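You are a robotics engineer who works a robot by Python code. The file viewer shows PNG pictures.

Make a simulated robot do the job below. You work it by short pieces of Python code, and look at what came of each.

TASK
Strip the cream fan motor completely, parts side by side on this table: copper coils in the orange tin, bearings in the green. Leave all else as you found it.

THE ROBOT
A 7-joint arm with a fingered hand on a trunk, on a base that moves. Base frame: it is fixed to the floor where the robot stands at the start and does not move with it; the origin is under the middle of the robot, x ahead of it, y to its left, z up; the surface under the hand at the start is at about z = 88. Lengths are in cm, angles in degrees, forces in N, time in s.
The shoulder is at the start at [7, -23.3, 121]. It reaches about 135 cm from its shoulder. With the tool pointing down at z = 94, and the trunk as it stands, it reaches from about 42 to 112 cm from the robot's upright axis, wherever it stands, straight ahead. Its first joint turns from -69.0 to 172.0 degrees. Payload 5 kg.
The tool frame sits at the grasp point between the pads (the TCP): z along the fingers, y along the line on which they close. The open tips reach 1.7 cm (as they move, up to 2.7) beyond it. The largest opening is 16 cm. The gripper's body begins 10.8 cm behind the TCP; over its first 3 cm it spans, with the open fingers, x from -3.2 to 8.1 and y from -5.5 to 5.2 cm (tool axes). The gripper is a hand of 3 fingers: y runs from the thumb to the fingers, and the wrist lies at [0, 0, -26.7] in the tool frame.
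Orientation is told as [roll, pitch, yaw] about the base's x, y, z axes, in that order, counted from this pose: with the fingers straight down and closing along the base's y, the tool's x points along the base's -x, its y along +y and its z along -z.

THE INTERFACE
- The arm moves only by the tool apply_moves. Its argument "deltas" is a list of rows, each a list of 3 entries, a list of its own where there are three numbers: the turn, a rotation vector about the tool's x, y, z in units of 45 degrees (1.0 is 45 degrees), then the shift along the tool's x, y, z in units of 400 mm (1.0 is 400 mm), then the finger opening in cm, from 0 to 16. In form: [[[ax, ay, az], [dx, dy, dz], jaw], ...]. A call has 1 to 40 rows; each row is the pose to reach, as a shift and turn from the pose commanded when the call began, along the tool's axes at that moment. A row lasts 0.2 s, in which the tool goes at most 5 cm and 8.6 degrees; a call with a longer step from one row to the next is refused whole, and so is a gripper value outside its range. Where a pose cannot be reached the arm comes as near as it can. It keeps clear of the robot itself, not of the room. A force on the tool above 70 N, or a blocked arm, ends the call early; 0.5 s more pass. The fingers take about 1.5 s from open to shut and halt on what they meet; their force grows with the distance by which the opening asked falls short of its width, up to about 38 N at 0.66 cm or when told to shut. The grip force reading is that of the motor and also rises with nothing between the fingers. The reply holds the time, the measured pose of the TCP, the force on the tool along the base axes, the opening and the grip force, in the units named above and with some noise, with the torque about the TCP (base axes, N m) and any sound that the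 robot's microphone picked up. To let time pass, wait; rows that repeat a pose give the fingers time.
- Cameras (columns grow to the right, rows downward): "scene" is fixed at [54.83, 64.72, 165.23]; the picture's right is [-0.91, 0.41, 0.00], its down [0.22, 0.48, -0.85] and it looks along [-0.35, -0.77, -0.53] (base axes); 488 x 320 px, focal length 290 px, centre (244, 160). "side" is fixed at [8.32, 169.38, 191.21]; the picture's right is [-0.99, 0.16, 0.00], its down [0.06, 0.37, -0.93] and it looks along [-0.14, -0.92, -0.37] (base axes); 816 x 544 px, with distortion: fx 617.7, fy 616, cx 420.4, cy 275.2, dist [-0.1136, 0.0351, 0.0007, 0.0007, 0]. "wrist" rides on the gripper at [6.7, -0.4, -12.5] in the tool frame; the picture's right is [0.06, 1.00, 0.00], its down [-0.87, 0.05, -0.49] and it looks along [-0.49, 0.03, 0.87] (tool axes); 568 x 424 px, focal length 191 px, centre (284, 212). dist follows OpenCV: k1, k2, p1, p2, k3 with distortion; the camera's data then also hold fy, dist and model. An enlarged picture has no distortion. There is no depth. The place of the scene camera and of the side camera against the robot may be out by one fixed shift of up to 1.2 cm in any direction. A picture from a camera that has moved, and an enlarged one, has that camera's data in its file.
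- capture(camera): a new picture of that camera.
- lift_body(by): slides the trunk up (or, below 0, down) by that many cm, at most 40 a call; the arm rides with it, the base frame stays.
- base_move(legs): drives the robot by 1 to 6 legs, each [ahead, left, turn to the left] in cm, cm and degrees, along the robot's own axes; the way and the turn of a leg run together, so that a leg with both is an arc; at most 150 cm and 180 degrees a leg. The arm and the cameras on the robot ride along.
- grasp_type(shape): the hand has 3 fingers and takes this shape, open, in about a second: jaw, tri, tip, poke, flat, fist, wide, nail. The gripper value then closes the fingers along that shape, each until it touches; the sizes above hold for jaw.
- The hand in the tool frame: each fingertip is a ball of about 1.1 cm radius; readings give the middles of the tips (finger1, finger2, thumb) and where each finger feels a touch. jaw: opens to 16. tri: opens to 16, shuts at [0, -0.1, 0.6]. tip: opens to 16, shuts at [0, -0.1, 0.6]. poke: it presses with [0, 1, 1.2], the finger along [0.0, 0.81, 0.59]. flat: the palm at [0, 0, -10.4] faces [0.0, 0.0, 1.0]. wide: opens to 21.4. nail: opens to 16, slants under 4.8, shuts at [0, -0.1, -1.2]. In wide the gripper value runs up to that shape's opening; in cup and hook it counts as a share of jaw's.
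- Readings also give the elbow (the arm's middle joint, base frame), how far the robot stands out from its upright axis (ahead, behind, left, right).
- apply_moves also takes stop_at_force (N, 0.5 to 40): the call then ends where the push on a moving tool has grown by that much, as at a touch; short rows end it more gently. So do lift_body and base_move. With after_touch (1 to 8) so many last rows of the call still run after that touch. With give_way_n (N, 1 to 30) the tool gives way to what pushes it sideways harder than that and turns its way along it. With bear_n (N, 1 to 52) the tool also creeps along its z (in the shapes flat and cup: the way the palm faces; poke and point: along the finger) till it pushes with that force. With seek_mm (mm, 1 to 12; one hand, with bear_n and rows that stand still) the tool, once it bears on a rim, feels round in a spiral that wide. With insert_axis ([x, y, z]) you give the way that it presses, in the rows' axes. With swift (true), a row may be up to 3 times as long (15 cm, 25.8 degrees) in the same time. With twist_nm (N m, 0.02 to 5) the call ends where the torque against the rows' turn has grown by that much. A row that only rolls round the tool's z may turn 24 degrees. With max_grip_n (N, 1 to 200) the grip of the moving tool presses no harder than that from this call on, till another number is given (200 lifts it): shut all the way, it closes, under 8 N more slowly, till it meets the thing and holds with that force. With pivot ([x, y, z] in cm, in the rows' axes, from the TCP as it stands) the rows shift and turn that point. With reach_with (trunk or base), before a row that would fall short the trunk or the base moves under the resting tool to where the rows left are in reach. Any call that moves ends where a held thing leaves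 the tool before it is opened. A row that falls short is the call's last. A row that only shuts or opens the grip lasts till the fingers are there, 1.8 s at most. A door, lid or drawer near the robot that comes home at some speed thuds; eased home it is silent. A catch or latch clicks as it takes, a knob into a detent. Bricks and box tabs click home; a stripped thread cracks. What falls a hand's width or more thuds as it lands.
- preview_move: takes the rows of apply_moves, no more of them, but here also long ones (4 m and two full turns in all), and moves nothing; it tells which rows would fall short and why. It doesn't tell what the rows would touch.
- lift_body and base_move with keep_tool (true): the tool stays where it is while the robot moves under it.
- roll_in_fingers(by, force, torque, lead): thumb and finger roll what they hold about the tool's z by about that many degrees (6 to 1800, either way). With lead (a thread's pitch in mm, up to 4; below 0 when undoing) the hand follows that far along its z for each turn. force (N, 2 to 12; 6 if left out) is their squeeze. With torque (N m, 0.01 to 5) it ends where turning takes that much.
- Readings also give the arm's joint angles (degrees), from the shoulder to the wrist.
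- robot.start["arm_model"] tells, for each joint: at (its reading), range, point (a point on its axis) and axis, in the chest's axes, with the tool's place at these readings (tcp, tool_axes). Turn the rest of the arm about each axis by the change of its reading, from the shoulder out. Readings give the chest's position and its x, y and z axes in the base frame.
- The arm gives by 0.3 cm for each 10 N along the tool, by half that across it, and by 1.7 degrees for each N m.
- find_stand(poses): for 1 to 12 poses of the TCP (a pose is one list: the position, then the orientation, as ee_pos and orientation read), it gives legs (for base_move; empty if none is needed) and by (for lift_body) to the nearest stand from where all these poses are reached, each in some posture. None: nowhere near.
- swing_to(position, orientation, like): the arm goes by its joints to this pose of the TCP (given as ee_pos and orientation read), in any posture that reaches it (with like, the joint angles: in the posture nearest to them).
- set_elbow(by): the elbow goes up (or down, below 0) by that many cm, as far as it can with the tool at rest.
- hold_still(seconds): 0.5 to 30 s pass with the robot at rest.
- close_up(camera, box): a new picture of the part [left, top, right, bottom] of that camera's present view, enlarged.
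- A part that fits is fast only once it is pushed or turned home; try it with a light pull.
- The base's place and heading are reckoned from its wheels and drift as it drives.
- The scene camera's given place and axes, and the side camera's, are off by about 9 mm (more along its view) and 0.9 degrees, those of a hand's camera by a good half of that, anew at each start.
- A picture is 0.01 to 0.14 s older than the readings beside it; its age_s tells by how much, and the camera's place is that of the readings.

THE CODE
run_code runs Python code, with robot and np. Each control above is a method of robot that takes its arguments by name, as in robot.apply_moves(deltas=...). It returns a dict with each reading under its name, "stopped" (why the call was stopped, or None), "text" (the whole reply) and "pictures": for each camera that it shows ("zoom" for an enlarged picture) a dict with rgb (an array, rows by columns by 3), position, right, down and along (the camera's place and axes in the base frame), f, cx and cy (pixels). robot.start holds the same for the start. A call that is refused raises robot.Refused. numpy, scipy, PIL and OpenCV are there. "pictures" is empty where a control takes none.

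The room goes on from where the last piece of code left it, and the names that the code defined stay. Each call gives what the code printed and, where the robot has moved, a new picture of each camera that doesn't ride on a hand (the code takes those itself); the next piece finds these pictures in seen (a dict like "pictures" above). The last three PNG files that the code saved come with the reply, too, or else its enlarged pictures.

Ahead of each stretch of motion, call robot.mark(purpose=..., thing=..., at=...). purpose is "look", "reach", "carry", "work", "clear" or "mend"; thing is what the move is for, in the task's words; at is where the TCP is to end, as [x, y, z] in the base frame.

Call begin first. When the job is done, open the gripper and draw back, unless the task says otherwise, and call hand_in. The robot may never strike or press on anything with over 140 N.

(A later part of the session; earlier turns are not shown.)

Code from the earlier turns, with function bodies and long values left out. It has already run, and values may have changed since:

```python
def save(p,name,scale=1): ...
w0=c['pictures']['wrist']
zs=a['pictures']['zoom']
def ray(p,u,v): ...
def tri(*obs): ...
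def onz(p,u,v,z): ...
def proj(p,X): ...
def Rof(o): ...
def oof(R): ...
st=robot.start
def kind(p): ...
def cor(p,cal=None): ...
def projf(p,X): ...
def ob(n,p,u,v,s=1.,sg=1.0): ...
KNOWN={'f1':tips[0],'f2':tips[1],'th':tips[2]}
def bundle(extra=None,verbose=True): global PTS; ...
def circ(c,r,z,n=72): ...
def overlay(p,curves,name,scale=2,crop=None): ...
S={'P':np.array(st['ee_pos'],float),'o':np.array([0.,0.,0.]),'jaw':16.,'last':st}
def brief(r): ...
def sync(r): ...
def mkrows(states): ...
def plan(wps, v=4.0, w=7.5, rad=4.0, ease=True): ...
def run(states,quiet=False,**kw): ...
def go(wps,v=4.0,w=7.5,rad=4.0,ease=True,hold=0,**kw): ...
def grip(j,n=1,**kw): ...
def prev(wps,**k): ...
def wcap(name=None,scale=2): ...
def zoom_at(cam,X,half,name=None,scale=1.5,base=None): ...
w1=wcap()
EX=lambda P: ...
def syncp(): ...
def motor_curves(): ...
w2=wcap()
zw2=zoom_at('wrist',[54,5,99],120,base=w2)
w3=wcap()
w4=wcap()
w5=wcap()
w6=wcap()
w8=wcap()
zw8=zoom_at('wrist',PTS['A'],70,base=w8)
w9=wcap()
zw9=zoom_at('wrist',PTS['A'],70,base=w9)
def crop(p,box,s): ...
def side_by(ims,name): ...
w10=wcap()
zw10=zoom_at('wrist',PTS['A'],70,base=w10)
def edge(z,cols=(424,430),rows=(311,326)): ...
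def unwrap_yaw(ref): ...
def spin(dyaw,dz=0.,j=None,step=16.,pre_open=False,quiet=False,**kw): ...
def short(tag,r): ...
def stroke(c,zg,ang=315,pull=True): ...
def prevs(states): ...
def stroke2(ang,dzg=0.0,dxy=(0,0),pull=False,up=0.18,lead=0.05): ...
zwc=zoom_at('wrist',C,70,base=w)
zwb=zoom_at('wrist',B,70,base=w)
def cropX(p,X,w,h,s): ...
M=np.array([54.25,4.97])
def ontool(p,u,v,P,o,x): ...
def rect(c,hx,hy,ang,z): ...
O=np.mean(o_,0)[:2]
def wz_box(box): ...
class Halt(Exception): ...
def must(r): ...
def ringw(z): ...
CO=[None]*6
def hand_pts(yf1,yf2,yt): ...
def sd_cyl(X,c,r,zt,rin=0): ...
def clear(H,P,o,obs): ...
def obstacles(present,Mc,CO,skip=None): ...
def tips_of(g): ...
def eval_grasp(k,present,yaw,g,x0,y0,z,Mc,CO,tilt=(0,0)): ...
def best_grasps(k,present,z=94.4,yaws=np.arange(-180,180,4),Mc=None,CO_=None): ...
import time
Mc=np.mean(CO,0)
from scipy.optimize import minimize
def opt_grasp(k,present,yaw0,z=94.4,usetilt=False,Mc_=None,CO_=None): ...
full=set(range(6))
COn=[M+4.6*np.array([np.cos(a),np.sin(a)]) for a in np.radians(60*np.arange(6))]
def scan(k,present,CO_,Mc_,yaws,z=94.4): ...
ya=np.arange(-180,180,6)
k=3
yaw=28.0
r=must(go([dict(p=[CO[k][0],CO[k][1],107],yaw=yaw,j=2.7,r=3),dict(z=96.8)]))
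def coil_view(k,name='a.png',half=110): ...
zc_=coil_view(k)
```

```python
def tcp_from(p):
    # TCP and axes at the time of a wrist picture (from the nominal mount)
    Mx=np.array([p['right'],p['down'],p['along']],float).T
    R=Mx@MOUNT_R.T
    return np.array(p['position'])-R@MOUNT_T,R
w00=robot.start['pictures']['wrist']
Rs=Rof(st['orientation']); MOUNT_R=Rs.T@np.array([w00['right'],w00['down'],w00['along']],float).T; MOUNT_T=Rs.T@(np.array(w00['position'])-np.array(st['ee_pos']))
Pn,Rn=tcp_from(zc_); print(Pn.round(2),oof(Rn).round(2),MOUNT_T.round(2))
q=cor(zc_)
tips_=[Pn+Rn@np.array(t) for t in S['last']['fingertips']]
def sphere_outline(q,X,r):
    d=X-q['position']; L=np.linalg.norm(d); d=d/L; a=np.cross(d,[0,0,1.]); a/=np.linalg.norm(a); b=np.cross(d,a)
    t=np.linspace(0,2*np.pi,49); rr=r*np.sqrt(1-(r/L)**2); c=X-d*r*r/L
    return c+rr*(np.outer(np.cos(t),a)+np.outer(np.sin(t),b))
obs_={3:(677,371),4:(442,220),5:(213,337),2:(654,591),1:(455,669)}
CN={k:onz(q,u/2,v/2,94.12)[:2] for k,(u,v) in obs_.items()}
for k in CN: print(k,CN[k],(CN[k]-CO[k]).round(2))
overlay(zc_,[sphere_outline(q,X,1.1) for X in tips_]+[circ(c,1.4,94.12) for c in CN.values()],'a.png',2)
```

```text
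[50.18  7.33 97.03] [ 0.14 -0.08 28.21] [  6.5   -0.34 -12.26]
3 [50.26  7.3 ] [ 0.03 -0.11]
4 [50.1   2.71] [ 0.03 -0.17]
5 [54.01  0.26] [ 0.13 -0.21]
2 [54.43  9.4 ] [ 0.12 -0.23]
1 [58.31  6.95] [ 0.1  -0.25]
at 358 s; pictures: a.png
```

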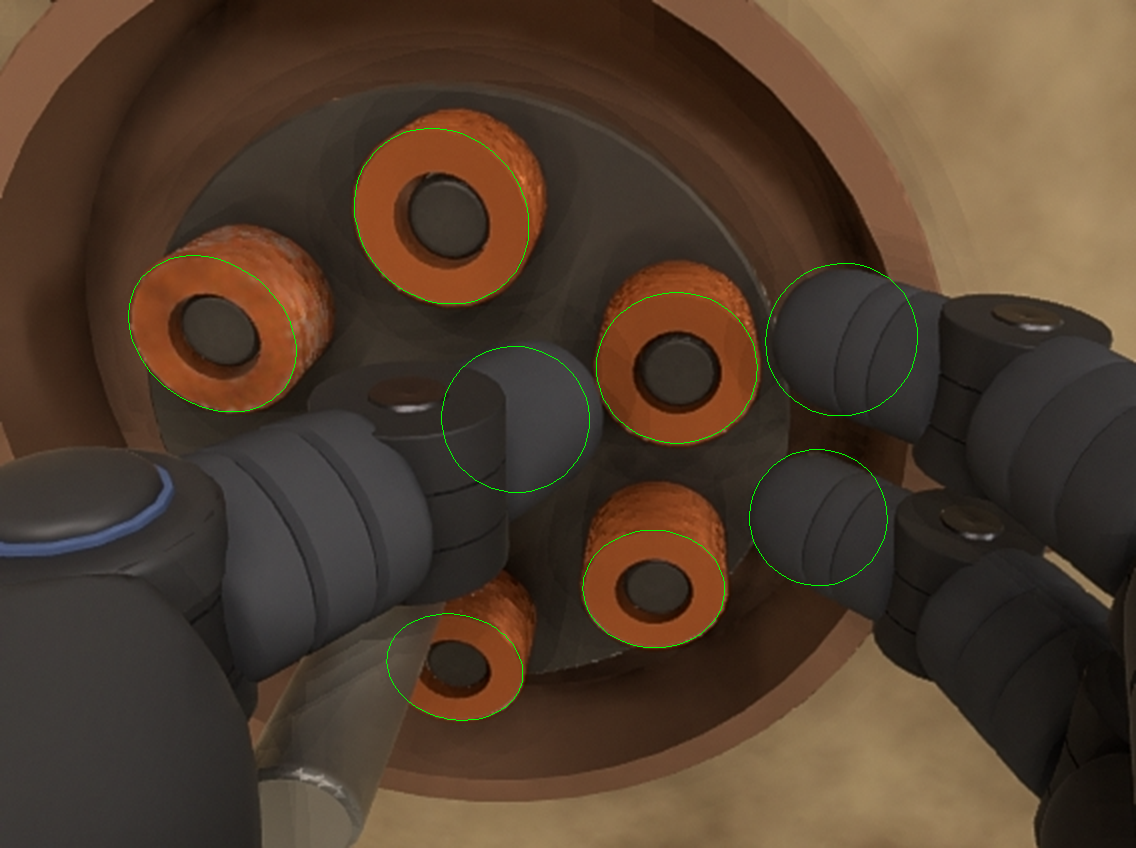

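```python
pairs=[(w00,st['ee_pos'],st['orientation']),(w0,st['ee_pos'],st['orientation']),(w1,[48.26,5.52,106.01],[.1,0,0]),(w2,[54.24,5.0,106.15],[.1,0,0]),(w3,[64.94,4.8,103.02],[.1,0,0]),(w4,[64.93,4.69,99.44],[.1,0,0]),(w5,[65.05,4.9,97.21],[-.3,.1,-22.1]),(w6,[65.05,4.71,97.14],[-.1,.1,-22.1]),(w8,[64.87,4.85,98.16],[-.2,.2,-64.5]),(w9,[65.13,4.49,97.83],[.1,.1,85.5]),(w10,[64.83,4.79,97.83],[-.2,0,-109.6]),(zc_,[50.4,7.6,96.71],[0,.1,28.3])]
for p,P,o in pairs: print((Rof(o).T@(np.array(p['position'])-P)).round(2))
for i in range(4): print(wcap()['position'])
```

```text
[  6.5   -0.34 -12.26]
[  6.5   -0.34 -12.26]
[  6.5   -0.5  -12.27]
[  6.72  -0.55 -12.39]
[  6.57  -0.42 -12.44]
[  6.75  -0.43 -12.3 ]
[  6.7   -0.55 -12.27]
[  6.74  -0.46 -12.54]
[  6.47  -0.49 -12.43]
[  6.77  -0.41 -12.4 ]
[  6.67  -0.24 -12.33]
[  6.86  -0.5  -12.56]
[ 44.61   3.92 109.28]
[ 44.61   3.92 109.28]
[ 44.61   3.92 109.28]
[ 44.61   3.92 109.28]
at 358 s; pictures: none, as the robot has not moved
```

```python
MOUNT_T=np.array([6.7,-0.44,-12.42])
P0,R0_=tcp_from(w0)
KNOWN.update({'f1':P0+R0_@[1.5,9.08,0.63],'f2':P0+R0_@[-1.5,9.05,0.63],'th':P0+R0_@[0,-9.17,0.5]})
ob('A',w3,567.5,351,2,0.7); ob('A',w4,566,380.5,2,0.7); ob('A',zw8,584,425,2,3); ob('A',zw9,543,410,2,4); ob('A',zw10,594,411,2,4)
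ob('C',zwc if False else zw2,162,118,2,3)
ob('B',zwb,584,414,2,3)
Pn,Rn=tcp_from(zc_)
KNOWN.update({'g1':Pn+Rn@[1.5,2.3,0.6],'g2':Pn+Rn@[-1.5,2.33,0.6],'gt':Pn+Rn@[0,-2.5,0.45]})
ob('g1',zc_,847,341,2,2);ob('g2',zc_,818,519,2,2);ob('gt',zc_,524,419,2,2)
bundle(EX)
q=cor(zc_)
CN={k:onz(q,u/2,v/2,94.2)[:2] for k,(u,v) in obs_.items()}
overlay(zc_,[sphere_outline(q,KNOWN[n],r_) for n,r_ in(('g1',1.1),('g2',1.1),('gt',1.2))]+[circ(c,1.4,94.2) for c in CN.values()],'a.png',2)
print(Pn.round(2),CN)
```

```text
scene [-0.63 -0.13 -0.2  -0.19 -1.17  0.35]
side [ 0.23  0.58  0.7   0.02 -0.41 -0.38]
wrist [ 0.02  0.67 -0.57  0.06 -0.11 -0.74]
A [65.12  4.7  96.84] [(0.3, -0.5), (-0.7, -0.3), (-0.5, -0.4), (-0.6, 0.3), (-0.2, 0.4), (-0.6, -0.4), (1.8, 1.0), (0.1, -1.1), (0.3, -0.7), (-0.6, -0.8)]
B [49.12 14.49 96.86] [(0.3, 0.2), (0.5, 0.4), (0.2, 0.3), (-0.4, 0.7)]
C [48.68 -4.2  96.87] [(-0.3, 0.0), (0.3, -0.1), (-0.1, -0.7), (-1.1, -1.1), (1.1, 1.6), (0.4, 0.5)]
boss [54.32  5.02 97.38] [(-0.4, -0.1), (-0.1, -0.7), (-0.2, -0.1), (0.3, -0.3)]
cap [ 48.44   5.17 100.61] [(-0.2, -0.1), (0.2, 0.2), (-0.0, -0.1)]
gr1 [43.78 23.6  92.66] [(0.2, -0.2), (0.3, 0.2), (-0.7, -0.1)]
knob [ 54.23   5.   103.07] [(0.5, 0.5), (0.3, -0.4), (-0.2, 0.2), (0.2, 0.4)]
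lugB [49.75 16.38 89.07] [(0.0, -0.0), (-0.0, 0.0)]
or1 [ 54.03 -15.37  92.6 ] [(-0.0, -0.1), (-0.3, -0.0), (0.1, -0.0)]
sign [ 92.43 -32.56  94.82] [(-0.3, 0.0), (0.1, -0.3), (0.1, -0.5)]
tab1 [ 96.16 -83.71  87.1 ] [(0.1, -0.5), (-0.3, 0.1), (0.2, -0.2), (0.0, 0.0)]
tab2 [ 36.37 -81.97  87.11] [(0.2, -0.1), (-0.3, 0.4)]
tc [ 92.31 -31.92  89.07] [(-0.3, -0.1), (0.1, -0.0), (-0.0, -0.3)]
f1 [(-0.8, 0.4), (-0.1, 0.5), (1.0, 0.4)]
f2 [(-0.3, 0.0), (0.0, 0.3), (0.6, 0.2)]
th [(0.3, 0.5), (0.3, 0.4)]
g1 [(-0.0, 0.6)]
g2 [(0.6, -0.1)]
gt [(-1.0, -0.3)]
[50.31  7.51 96.87] {3: array([50.32,  7.38]), 4: array([50.16,  2.84]), 5: array([54.03,  0.41]), 2: array([54.44,  9.44]), 1: array([58.29,  7.02])}
at 358 s; pictures: a.png
```

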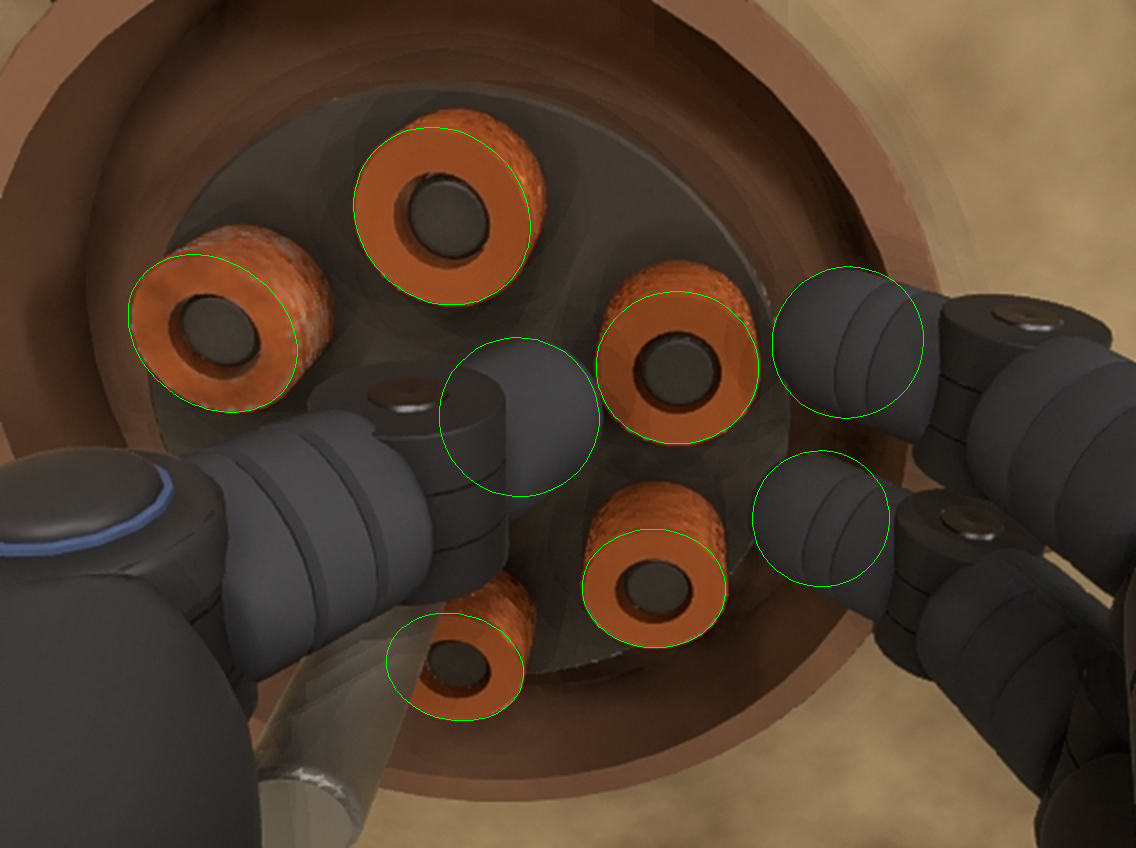

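```python
ZO=-0.02; ZT=94.07
def hand_pts(yf1,yf2,yt):
    P=[]
    def seg(a,b,ra,rb,n=7):
        for t in np.linspace(0,1,n): P.append(np.r_[np.array(a)*(1-t)+np.array(b)*t,ra*(1-t)+rb*t])
    for x,y in ((1.5,yf1),(-1.5,yf2)):
        tip=np.array([x,y,0.62]); k1=np.array([x,y+2.2-0.35*(y-1.7),-1.33]); k2=np.array([x,5.5+0.3*(y-1.7),-5.2])
        seg(tip,k1,1.08,1.12); seg(k1,k2,1.2,1.3); seg(k2,[x,3.8,-10.6],1.35,1.3,5)
        u=(tip-k1)/np.linalg.norm(tip-k1); n=np.array([0,u[2],-u[1]])
        for s in(-0.5,0,0.5): P.append(np.r_[tip+0.85*u+0.93*n+[s,0,0],0.08])
    tip=np.array([0,-yt,0.46]); k1=np.array([0,-yt-1.25,-1.82]); k2=np.array([0,-yt-3.5,-5.35])
    seg(tip,k1,1.19,1.22); seg(k1,k2,1.3,1.45); seg(k2,[0,-4,-10.2],1.5,1.5,5)
    u=(tip-k1)/np.linalg.norm(tip-k1); n=np.array([0,-u[2],u[1]])
    for s in(-0.5,0,0.5): P.append(np.r_[tip+0.88*u+0.94*n+[s,0,0],0.08])
    return np.array(P)
def tips_of(g): return g/2+0.98,g/2+1.15
CN={k:onz(q,u/2,v/2,ZT)[:2] for k,(u,v) in obs_.items()}
Mc=(CN[1]+CN[4]+CN[2]+CN[5])/4; CN[0]=2*Mc-CN[3]; CO=[CN[k] for k in range(6)]; M=np.array([54.32,4.97])
def fit_pose(k,present,yaw0,g,z):
    f=lambda v:-eval_grasp(k,present,v[0],g,v[1],v[2],z,Mc,CO)[0]+0.1*abs(v[1])
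    s=minimize(f,[yaw0,0,0.1],method='Nelder-Mead',options=dict(initial_simplex=np.array([yaw0,0,0.1])+np.vstack([np.zeros(3),np.diag([3,.15,.15])])))
    sc,P=eval_grasp(k,present,s.x[0],g,s.x[1],s.x[2],z,Mc,CO); return round(sc,2),s.x.round(2),P.round(2)
for g in(2.7,3.0):
    for z in(94.25,94.35): print(g,z,fit_pose(3,full,28,g,z))
sc,v,Pg=fit_pose(3,full,28,2.7,94.3)
def picsync():
    p=wcap(); Pn,Rn=tcp_from(p); S['P']=0.6*Pn+0.4*np.array(S['last']['ee_pos']); return p
S['P']=Pn.copy()
r=must(go([dict(p=[Pg[0],Pg[1],95.6],yaw=v[0])],v=0.8,quiet=True)); short('above',r)
r=go([dict(z=94.3)],v=0.25,ease=False,stop_at_force=7)
zc_=coil_view(3)
```

```text
2.7 94.25 (-0.02, array([28.27,  0.  ,  0.07]), array([50.41,  7.33, 94.25]))
2.7 94.35 (-0.0, array([28.26,  0.  ,  0.09]), array([50.41,  7.32, 94.35]))
3.0 94.25 (-0.02, array([27.32,  0.05, -0.08]), array([50.38,  7.49, 94.25]))
3.0 94.35 (-0.0, array([28.26, -0.  , -0.06]), array([50.34,  7.46, 94.35]))
above  358.9 [50.31, 7.35, 95.68] [0.0, 0.0, 28.3] F [-0.2, -0.7, 0.0] T [-0.02, 0.0, 0.01] gap 2.75 g 0.1 j7 76.1 
stopped: None | clock: 360.6 | ee_pos: [50.39, 7.28, 94.11] | orientation: [0.0, 0.0, 28.3] | contact_force: [0.9, 1.7, 1.0] | torque: [-0.03, 0.0, 0.07] | finger_gap: 2.74 | grasp_force: 0.0 | fingertips: [[1.48, 2.41, 0.63], [-1.54, 2.39, 0.6], [-0.01, -2.37, 0.36]] | joint angles: [119.4, 12.8, -111.9, 118.3, -63.6, 18.2, 76.0] {'touch': [None, None, [0.94, -3.39, 0.21]], "joints allow a turn about the tool's z of": [100.0, -260.0]}
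at 361 s; pictures: scene, side, a.png
```

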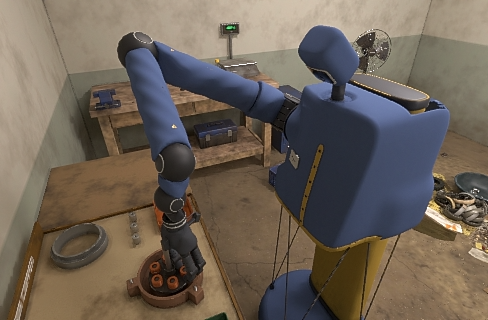

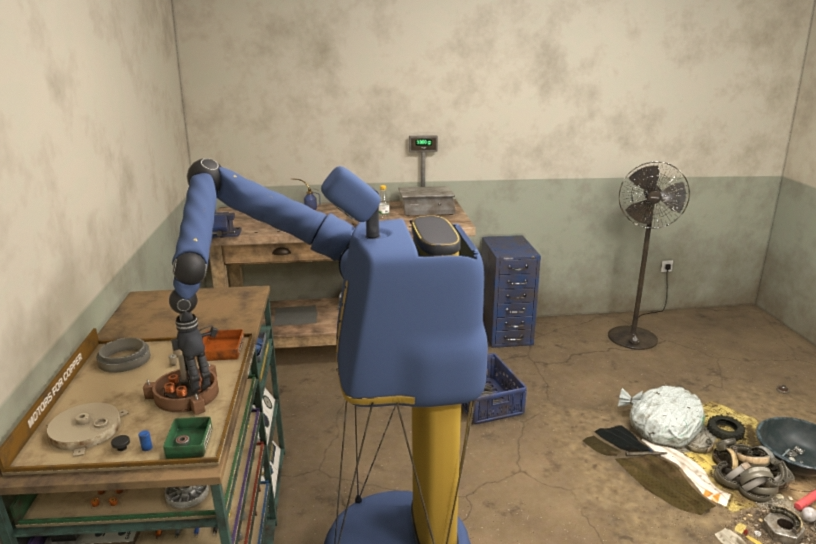

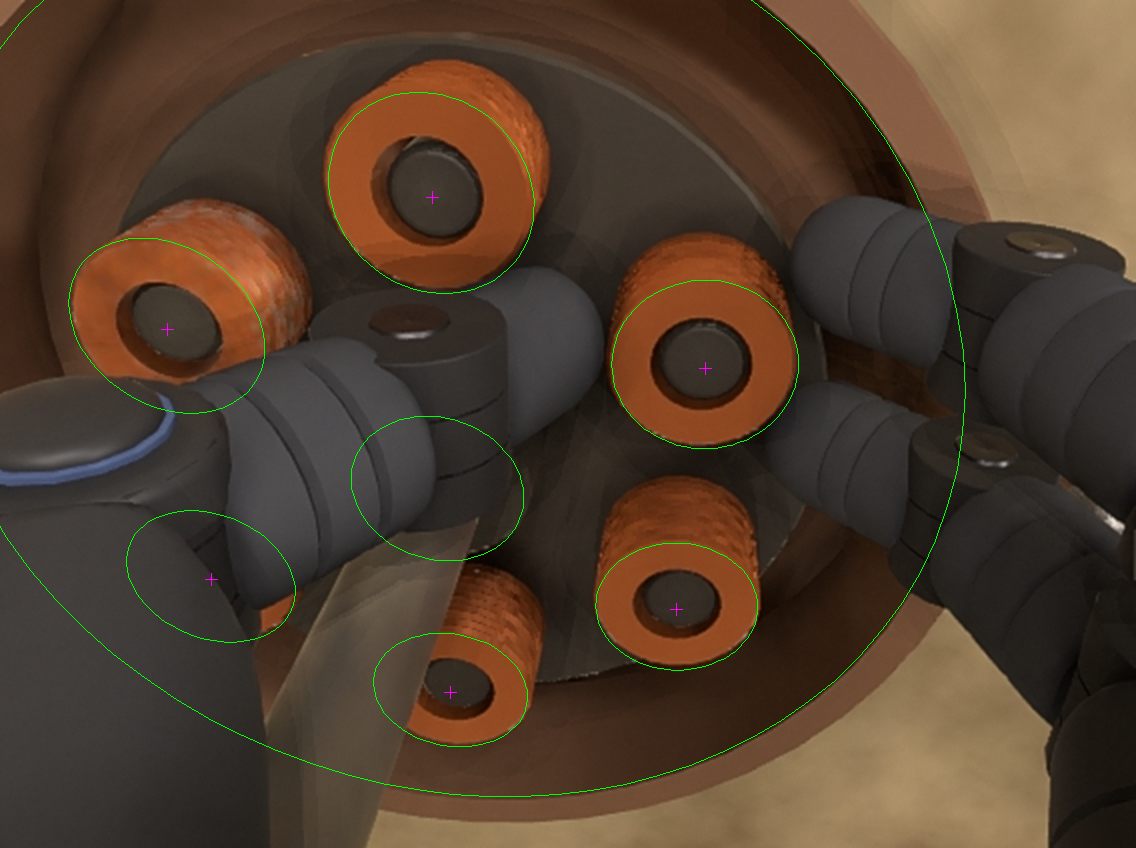

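```python
r=must(grip(0,n=2,max_grip_n=10))
robot.mark(purpose='work',thing='first copper coil: draw it off its post',at=[50.4,7.3,97.5])
r=go([dict(z=S['P'][2]+3.0)],v=0.5,ease=False,stop_at_force=9)
zoom_at('wrist',S['P']-[0,0,1],110,'a.png',1.5,base=wcap()); zoom_at('side',[M[0],M[1],95],68,'b.png',1.3)
```

```text
stopped: None | clock: 361.7 | ee_pos: [50.38, 7.23, 94.06] | orientation: [0.0, 0.0, 28.2] | contact_force: [0.1, -0.7, -0.8] | torque: [-0.01, -0.02, 0.0] | finger_gap: 1.7 | grasp_force: 6.3 | fingertips: [[1.55, 1.91, 0.58], [-1.52, 1.96, 0.67], [-0.01, -1.94, 0.6]] | joint angles: [119.4, 12.8, -111.9, 118.3, -63.5, 18.2, 76.1] {'mean force': [0.76, 0.39, 0.38], 'touch': [[1.02, 1.21, 0.56], [-0.92, 1.35, 0.56], [-0.08, -1.13, 0.46]], "joints allow a turn about the tool's z of": [100.0, -260.0]}
stopped: None | clock: 363.6 | ee_pos: [50.53, 7.28, 97.41] | orientation: [0.0, 0.0, 28.3] | contact_force: [0.1, 0.6, 0.2] | torque: [0.0, -0.06, 0.03] | finger_gap: 1.63 | grasp_force: 6.7 | fingertips: [[1.56, 1.88, 0.65], [-1.52, 1.96, 0.67], [-0.01, -1.94, 0.6]] | joint angles: [121.7, 13.3, -110.6, 118.1, -64.2, 21.1, 75.9] {'touch': [[1.01, 1.28, 0.64], [-0.82, 1.4, 0.64], [-0.09, -1.07, 0.41]], "joints allow a turn about the tool's z of": [100.0, -260.0]}
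at 364 s; pictures: scene, side, a.png, b.png
```

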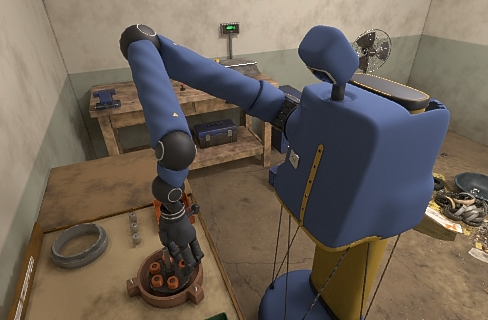

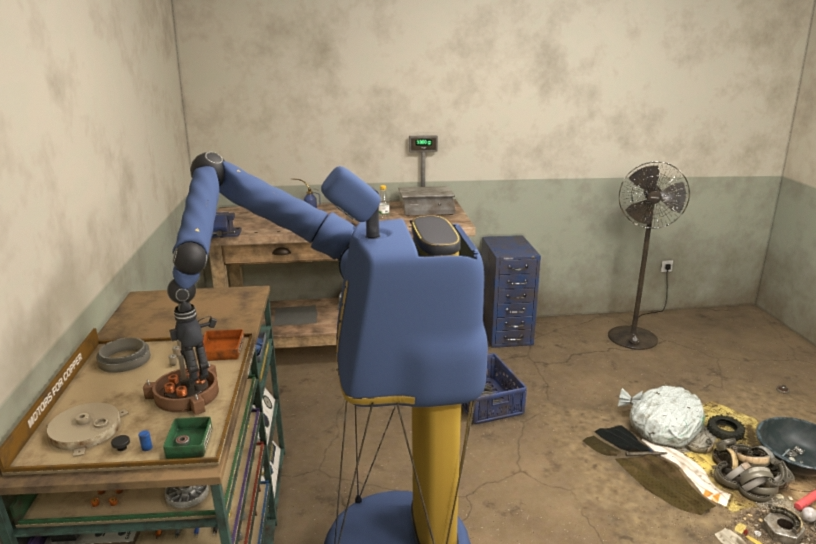

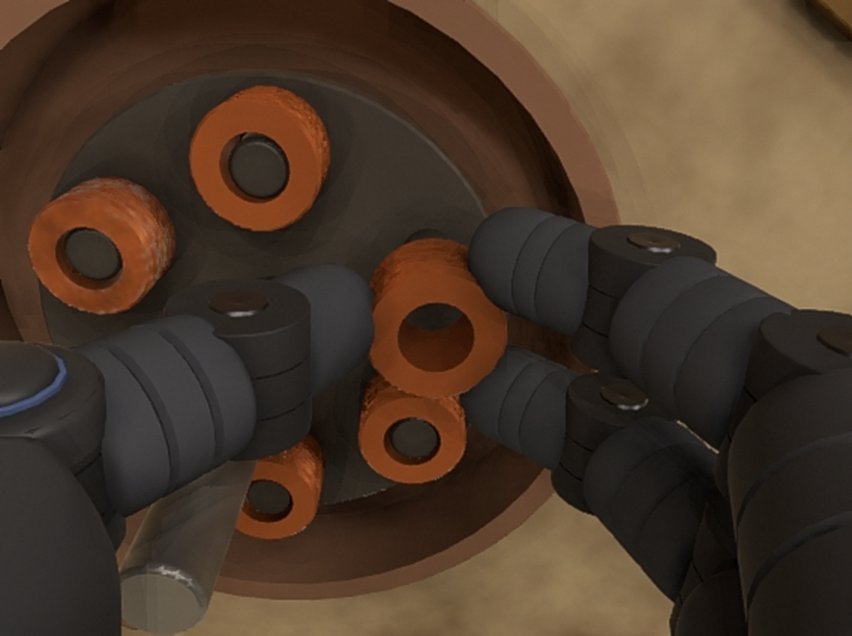

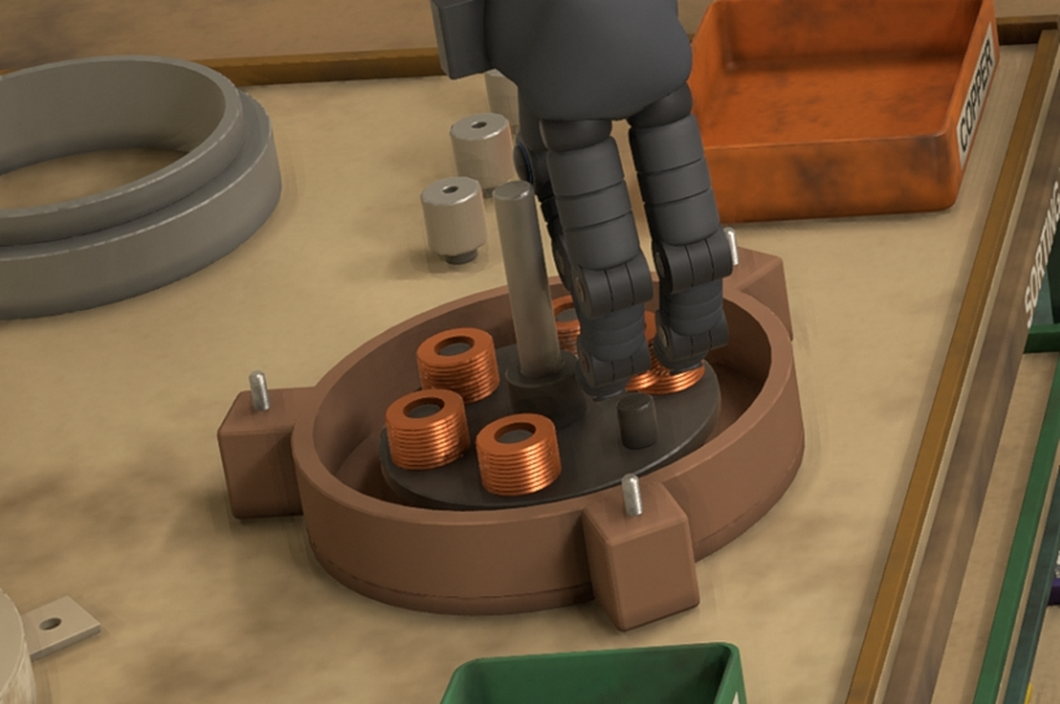

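```python
w=wcap(); zo=zoom_at('scene',[O[0],O[1],91],41)
cz=cor(zs); o_=[onz(cz,u/1.5,v/1.5,92.55) for u,v in [(762,275),(790,207),(915,201),(899,267)]]; print(o_)
O=np.array([47.45,-22.55]); HX,HY=6.15,6.95; ZR=92.65; ZF=89.35
overlay(zo,[rect(O,HX+.25,HY+.25,0,92.55),rect(O,HX,HY,0,89.35)],'a.png',2)
overlay(w,[rect(O,HX+.25,HY+.25,0,92.55),rect(O,HX,HY,0,89.35)],'b.png',2)
Hrel=hand_pts(2.4,2.4,2.55)
def tin_clear(P,yaw,prevc,H=Hrel):
    X=H[:,:3]@Rof([0,0,yaw]).T+P
    dr=np.minimum(HX-np.abs(X[:,0]-O[0]),HY-np.abs(X[:,1]-O[1])); dz=X[:,2]-ZR
    d=np.where(dz>0,np.hypot(np.maximum(dr,0),dz),dr)
    c=float((d-H[:,3]).min())
    for q_ in prevc:
        c=min(c,float((sd_cyl(X,q_,1.4,ZF+2.12)-H[:,3]).min()),np.hypot(*(P[:2]-q_))-2.8-0.1)
    return c
Z0=ZF+2.25
def total(v,det=False):
    v=v.reshape(6,4); pc=[]; cost=0; L=[]
    for x,y,yaw,h in v:
        P=np.array([O[0]+x,O[1]+y,Z0+abs(h)]); c=tin_clear(P,yaw*10,pc); pc.append(P[:2]); L.append(round(c,2))
        cost+=20*max(0,0.4-c)**2+h*h*0.5+0.002*(yaw-2)**2
    return L if det else cost
best=None
for init in ([[3,-2.2,0,0],[-0.1,-2.2,0,0],[-3.2,-2.2,0,0],[3,2,0,1],[-0.1,2,0,1],[-3.2,2,0,1]],
             [[-2.8,-2.5,-3,0],[2.8,-2.5,3,0],[0,-2.8,0,0.5],[-2.8,1.8,1,0.8],[2.8,1.8,-1,0.8],[0,1.8,0,0.8]],
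             [[1.6,-3.6,9,0],[1.6,0,9,0],[1.6,3.6,9,0],[-2,-3.6,9,1],[-2,0,9,1],[-2,3.6,9,1]]):
    s=minimize(total,np.array(init,float).ravel(),method='Powell',options=dict(maxfev=6000))
    print(round(s.fun,2),s.x.reshape(6,4).round(2).tolist(),total(s.x,True))
```

```text
[array([ 53.97, -15.46,  92.55]), array([ 53.81, -30.05,  92.55]), array([ 41.12, -29.64,  92.55]), array([ 40.98, -15.24,  92.55])]
10.69 [[3.76, -2.66, 1.85, 1.16], [0.8, -2.16, 2.0, 0.0], [-2.09, -2.34, 2.0, 0.01], [2.63, 2.17, -0.01, 1.35], [-0.67, 2.31, -0.0, 1.46], [-3.62, 2.08, -0.29, 0.94]] [0.3, np.float64(0.1), -0.0, 0.35, 0.33, 0.07]
12.17 [[-3.03, -3.08, -3.48, 1.2], [3.16, -3.04, 3.24, 1.31], [0.06, -2.31, 1.78, 0.47], [-2.61, 1.85, 1.24, 1.26], [2.63, 1.86, -1.2, 1.25], [-0.01, 2.48, 0.0, 0.82]] [0.3, 0.31, 0.28, 0.35, 0.35, np.float64(-0.22)]
5.02 [[0.63, -3.69, 6.25, 0.01], [2.16, -0.78, 3.19, -0.0], [1.05, 2.63, 7.25, -0.01], [-2.44, -2.92, 1.99, 1.52], [-1.81, 0.79, 3.21, 1.39], [-2.14, 4.01, 9.0, 2.07]] [0.4, np.float64(0.39), 0.37, 0.26, 0.35, np.float64(0.33)]
at 364 s; pictures: a.png, b.png
```

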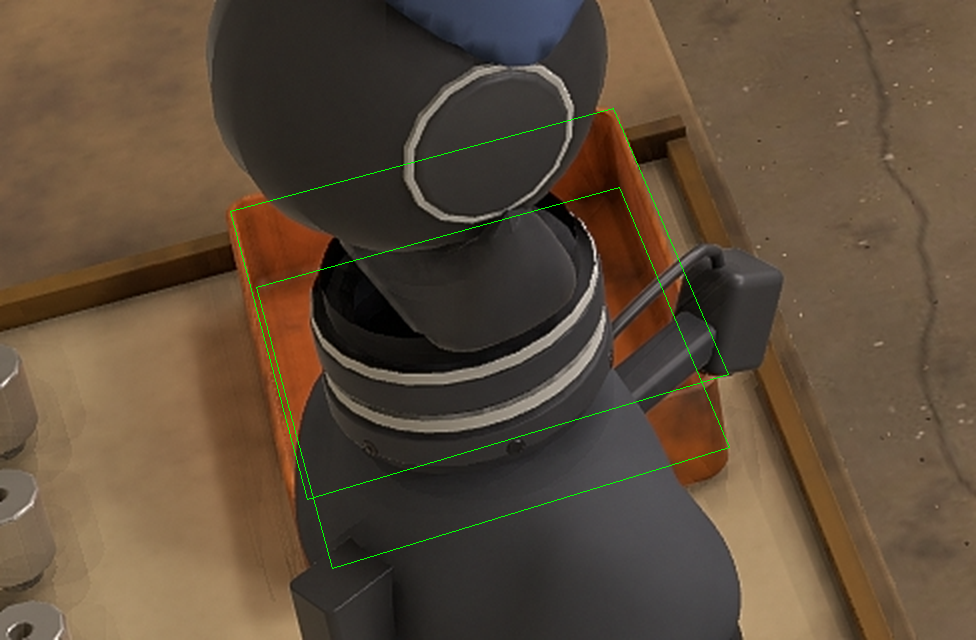

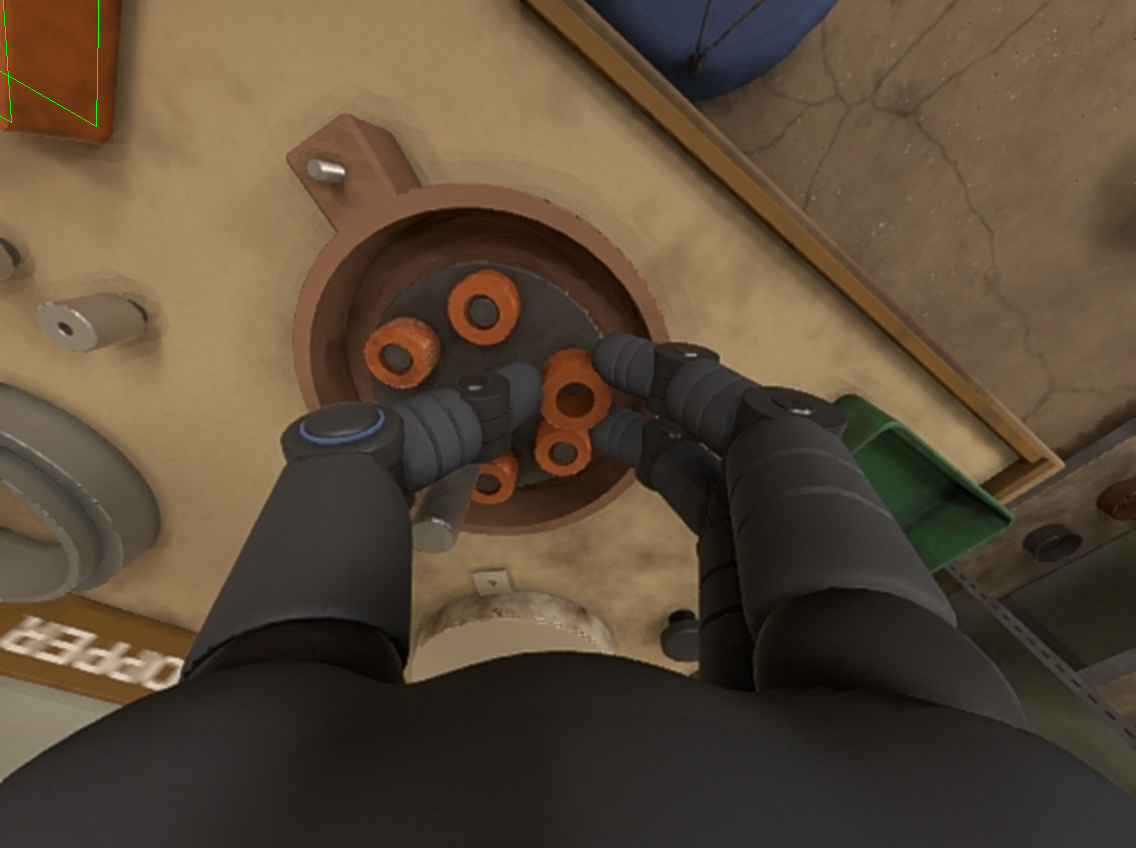

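```python
Hs=Hrel[Hrel[:,2]>-4.0]
def batch(V):
    N=len(V); V=V.reshape(N,6,4); h=np.abs(V[:,:,3]); a=np.radians(V[:,:,2]*10)
    lx,ly=-Hs[:,0],Hs[:,1]
    X=V[:,:,0,None]+np.cos(a)[...,None]*lx-np.sin(a)[...,None]*ly
    Y=V[:,:,1,None]+np.sin(a)[...,None]*lx+np.cos(a)[...,None]*ly
    Z=Z0+h[...,None]-Hs[:,2]
    dr=np.minimum(HX-np.abs(X),HY-np.abs(Y)); dz=Z-ZR
    c=(np.where(dz>0,np.hypot(np.maximum(dr,0),dz),dr)-Hs[:,3]).min(2)
    for i in range(1,6):
        for j in range(i):
            d=np.hypot(X[:,i]-V[:,j,0,None],Y[:,i]-V[:,j,1,None])-1.4; e=Z[:,i]-(ZF+2.12)
            s=(np.where((d>0)&(e>0),np.hypot(d,e),np.maximum(d,e))-Hs[:,3]).min(1)
            c[:,i]=np.minimum(c[:,i],np.minimum(s,np.hypot(V[:,i,0]-V[:,j,0],V[:,i,1]-V[:,j,1])-2.9))
    yw=V[:,:,2]
    return (60*np.maximum(0,0.42-c)**2+h*h*0.5+h*0.1+0.2*np.maximum(0,-3.5-yw)**2+0.2*np.maximum(0,yw-13)**2).sum(1),c
def cma(x,sig,it=260,lam=60,seed=0):
    rg=np.random.default_rng(seed); n=len(x); mu=lam//4; Cv=np.eye(n)*sig**2; wts=np.log(mu+.5)-np.log(np.arange(1,mu+1)); wts/=wts.sum()
    for _ in range(it):
        L=np.linalg.cholesky(Cv+1e-10*np.eye(n)); D=rg.standard_normal((lam,n))@L.T; f,_c=batch(x+D); i=np.argsort(f)[:mu]
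        Cv=0.93*Cv+0.07*(D[i].T*wts)@D[i]; x=x+wts@D[i]
    return x
t0=time.time(); res=[]
rg=np.random.default_rng(1)
inits=[[[0.63,-3.69,6.25,0.01],[2.16,-0.78,3.19,0],[1.05,2.63,7.25,0],[-2.44,-2.92,1.99,1.52],[-1.81,0.79,3.21,1.39],[-2.14,4.01,9.0,2.07]],
 [[3,-2.2,0,0],[-0.1,-2.2,0,0],[-3.2,-2.2,0,0],[3,2,0,1],[-0.1,2,0,1],[-3.2,2,0,1]],
 [[0,-3.8,9,0],[0,3.8,9,0],[3.2,-1,0,0.3],[-3.2,-1,0,0.3],[0,0,0,0.5],[3,2,0,1]]]
for _ in range(9): inits.append(np.c_[rg.uniform(-3,3,6),rg.uniform(-3.5,3.5,6),rg.uniform(-2,11,6),np.full(6,0.7)])
for i,x in enumerate(inits):
    if time.time()-t0>40: break
    x=cma(np.array(x,float).ravel(),0.7,seed=i); f,c=batch(x[None]); res.append((f[0],x.reshape(6,4),c[0]))
res.sort(key=lambda t:t[0])
for f,x,c in res[:4]: print(round(f,2),x.round(2).tolist(),c.round(2))
```

```text
3.33 [[1.13, -4.51, 7.61, 0.32], [0.94, 4.46, 10.39, -0.05], [3.64, -1.68, 1.34, 0.03], [-3.73, -1.24, -1.31, -0.02], [-0.44, -0.85, -2.34, 0.91], [3.71, 2.35, 1.7, 2.23]] [0.42 0.43 0.47 0.42 0.41 0.4 ]
4.0 [[-2.98, 0.64, -1.38, 0.02], [1.29, -4.46, 7.51, 0.47], [-1.83, 3.96, 8.95, 1.87], [-0.76, -1.83, 13.09, 0.89], [3.63, -1.63, 1.5, 0.12], [2.08, 1.97, 6.34, 1.55]] [0.55 0.42 0.4  0.42 0.43 0.43]
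4.63 [[3.21, -1.54, 0.95, -0.0], [0.88, -4.5, 7.7, -0.07], [-3.67, -1.31, -1.32, 0.02], [3.7, 1.91, 1.41, 2.03], [-0.56, 0.98, -0.08, 0.16], [-3.62, 2.37, -1.83, 2.04]] [0.53 0.45 0.49 0.4  0.43 0.4 ]
5.81 [[3.66, 0.73, 1.27, -0.01], [0.76, -4.5, 7.67, 0.04], [0.85, -1.14, 6.0, 0.01], [-2.66, -2.1, 0.78, 1.15], [-2.97, 1.39, -0.06, 2.04], [3.86, -3.0, 1.7, 2.24]] [0.47 0.46 0.46 0.5  0.41 0.41]
at 364 s; pictures: none, as the robot has not moved
```

```python
SPOTS=[(1.1,-4.45,76,0.3),(0.94,4.4,104,0),(3.6,-1.68,13,0),(-3.7,-1.24,-13,0),(-0.44,-0.85,-23,0.9),(3.7,2.35,17,2.2)]
present={0,1,2,4,5}; placed=[]
def path_clear(states,held=False,skip=None):
    obs=obstacles(present,Mc,CO,skip)+[([62,y],1.2,92.5) for y in(-25.5,-19.7,-14.1)]
    worst=(9,None)
    prev_=np.r_[S['P'],S['o'],S['jaw']]
    for s in states:
        for t in(0.34,0.67,1):
            u=prev_+(s-prev_)*t
            yf,yt=(1.95,2.0) if held else tips_of(max(u[6],1.7)); H=hand_pts(yf,yf,yt)
            if held: H=np.vstack([H,[[0.9*np.cos(a),0.3+0.9*np.sin(a),1.75,0.5] for a in np.arange(8)*np.pi/4]])
            c=clear(H,u[:3],u[3:6],obs)
            if np.hypot(*(u[:2]-O))<16:
                X=H[:,:3]@Rof(u[3:6]).T+u[:3]; dx=np.abs(X[:,0]-O[0])-HX-0.12; dy=np.abs(X[:,1]-O[1])-HY-0.12
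                dr=np.abs(np.where((dx>0)&(dy>0),np.hypot(dx,dy),np.maximum(dx,dy)))-0.12; dz=X[:,2]-ZR
                c=min(c,float((np.where(dz>0,np.hypot(np.maximum(dr,0),dz),dr)-H[:,3]).min()))
            if c<worst[0]: worst=(round(c,2),u[:3].round(1).tolist())
        prev_=s
    return worst
def carry_coil(i,ztop=104.5):
    x,y,yaw,h=SPOTS[i]; P=np.array([O[0]+x,O[1]+y,Z0+h])
    robot.mark(purpose='carry',thing='copper coil into the orange tin',at=P.round(1).tolist())
    y0=S['o'][2]
    wps=[dict(z=ztop,r=3),dict(p=[P[0],P[1],101.5],yaw=y0+(yaw-y0)*0.9,r=4),dict(z=max(P[2]+0.8,94.0),yaw=yaw)]
    s=plan(wps,w=8.2); pc=path_clear(s,held=True); print('path',pc)
    if pc[0]<0.3: raise Halt('path')
    r=must(run(s,quiet=True)); short('over',r)
    return P
P=carry_coil(0)
w=wcap(); overlay(w,[rect(O,HX+.25,HY+.25,0,92.55),rect(O,HX,HY,0,89.35)],'a.png',2); print(tcp_from(w)[0])
```

```text
path (0.22, [50.4, 7.3, 97.6])
Traceback (most recent call last):
  File "code85", line 30, in <module>
    P=carry_coil(0)
  File "code85", line 27, in carry_coil
    if pc[0]<0.3: raise Halt('path')
                  ^^^^^^^^^^^^^^^^^^
Halt: path
at 364 s; pictures: none, as the robot has not moved
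```

```python
def carry_coil(i,ztop=104.5):
    x,y,yaw,h=SPOTS[i]; P=np.array([O[0]+x,O[1]+y,Z0+h])
    robot.mark(purpose='carry',thing='copper coil into the orange tin',at=P.round(1).tolist())
    y0=S['o'][2]; out=S['P'][:2]-Mc; out/=np.linalg.norm(out)
    for zt in (100,102,104,105.5,107):
        wps=[dict(p=np.r_[S['P'][:2]+out*1.0,zt],r=3),dict(p=[P[0],P[1],max(zt-3,99.5)],yaw=y0+(yaw-y0)*0.9,r=4),dict(z=max(P[2]+0.8,94.0),yaw=yaw)]
        s=plan(wps,w=8.2)
        S0=dict(S); S['P']=s[1][:3]; S['o']=s[1][3:6]; pc=path_clear(s[2:-1],held=True); S.update(S0)
        if pc[0]>0.7: break
    print('path',zt,pc,path_clear(s,held=True))
    if pc[0]<0.3: raise Halt('path')
    r=must(run(s,quiet=True)); short('over',r)
    return P
P=carry_coil(0)
w=wcap(); overlay(w,[rect(O,HX+.25,HY+.25,0,92.55),rect(O,HX,HY,0,89.35)],'a.png',2); print(tcp_from(w)[0])
```

```text
path 100 (1.02, [48.6, -27.0, 94.8]) (0.27, [50.3, 7.4, 97.6])
over  367.0 [48.77, -27.14, 93.96] [0.0, 0.0, 76.1] F [-0.6, 0.7, -0.4] T [-0.02, -0.01, 0.02] gap 1.82 g 7.1 j7 1.8 
[ 48.62090426 -27.02632798  93.87556657]
at 367 s; pictures: scene, side, a.png
```

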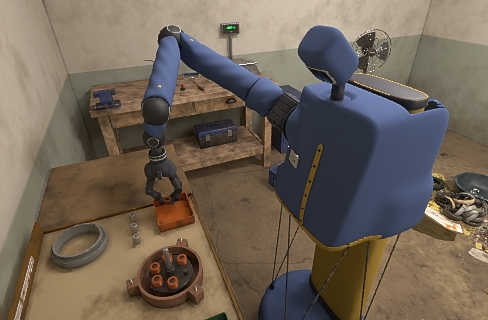

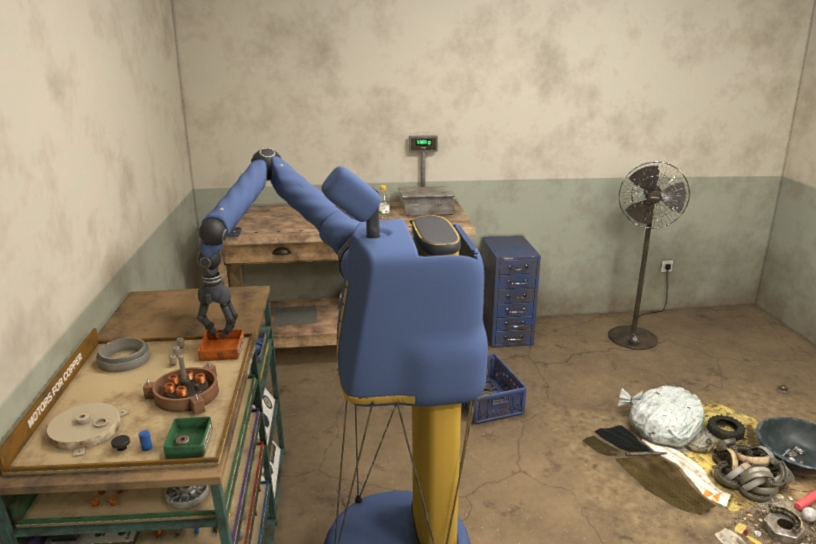

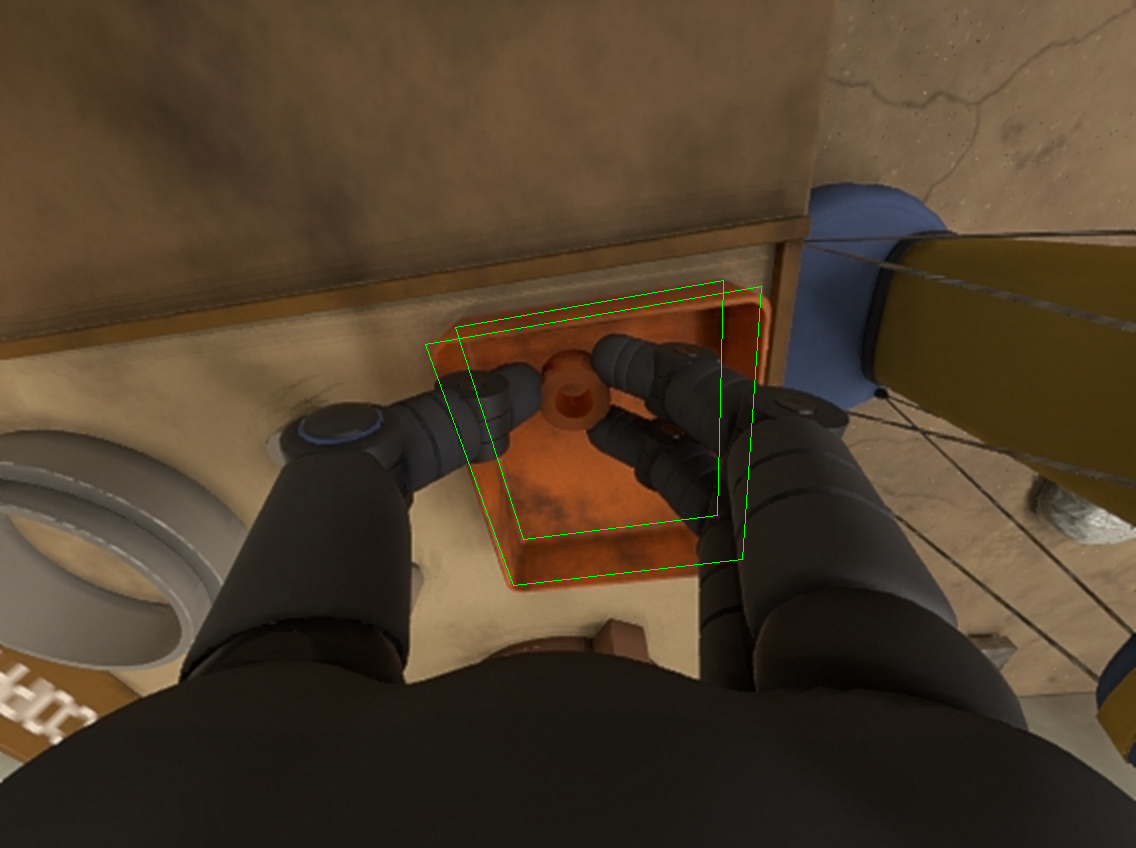

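```python
import inspect
print(HX,HY,ZR,ZF,placed)
w=wcap()
overlay(w,[rect(O,HX,HY,ZR) if False else np.array([[O[0]+a*HX,O[1]+b*HY,ZR] for a,b in[(-1,-1),(1,-1),(1,1),(-1,1),(-1,-1)]])],'a.png',2)
z=zoom_at('scene',np.r_[O,92],30,name='b.png')
z=zoom_at('side',np.r_[O,92],50,name='c.png')
```

```text
6.15 6.95 92.65 89.35 []
at 367 s; pictures: a.png, b.png, c.png
```

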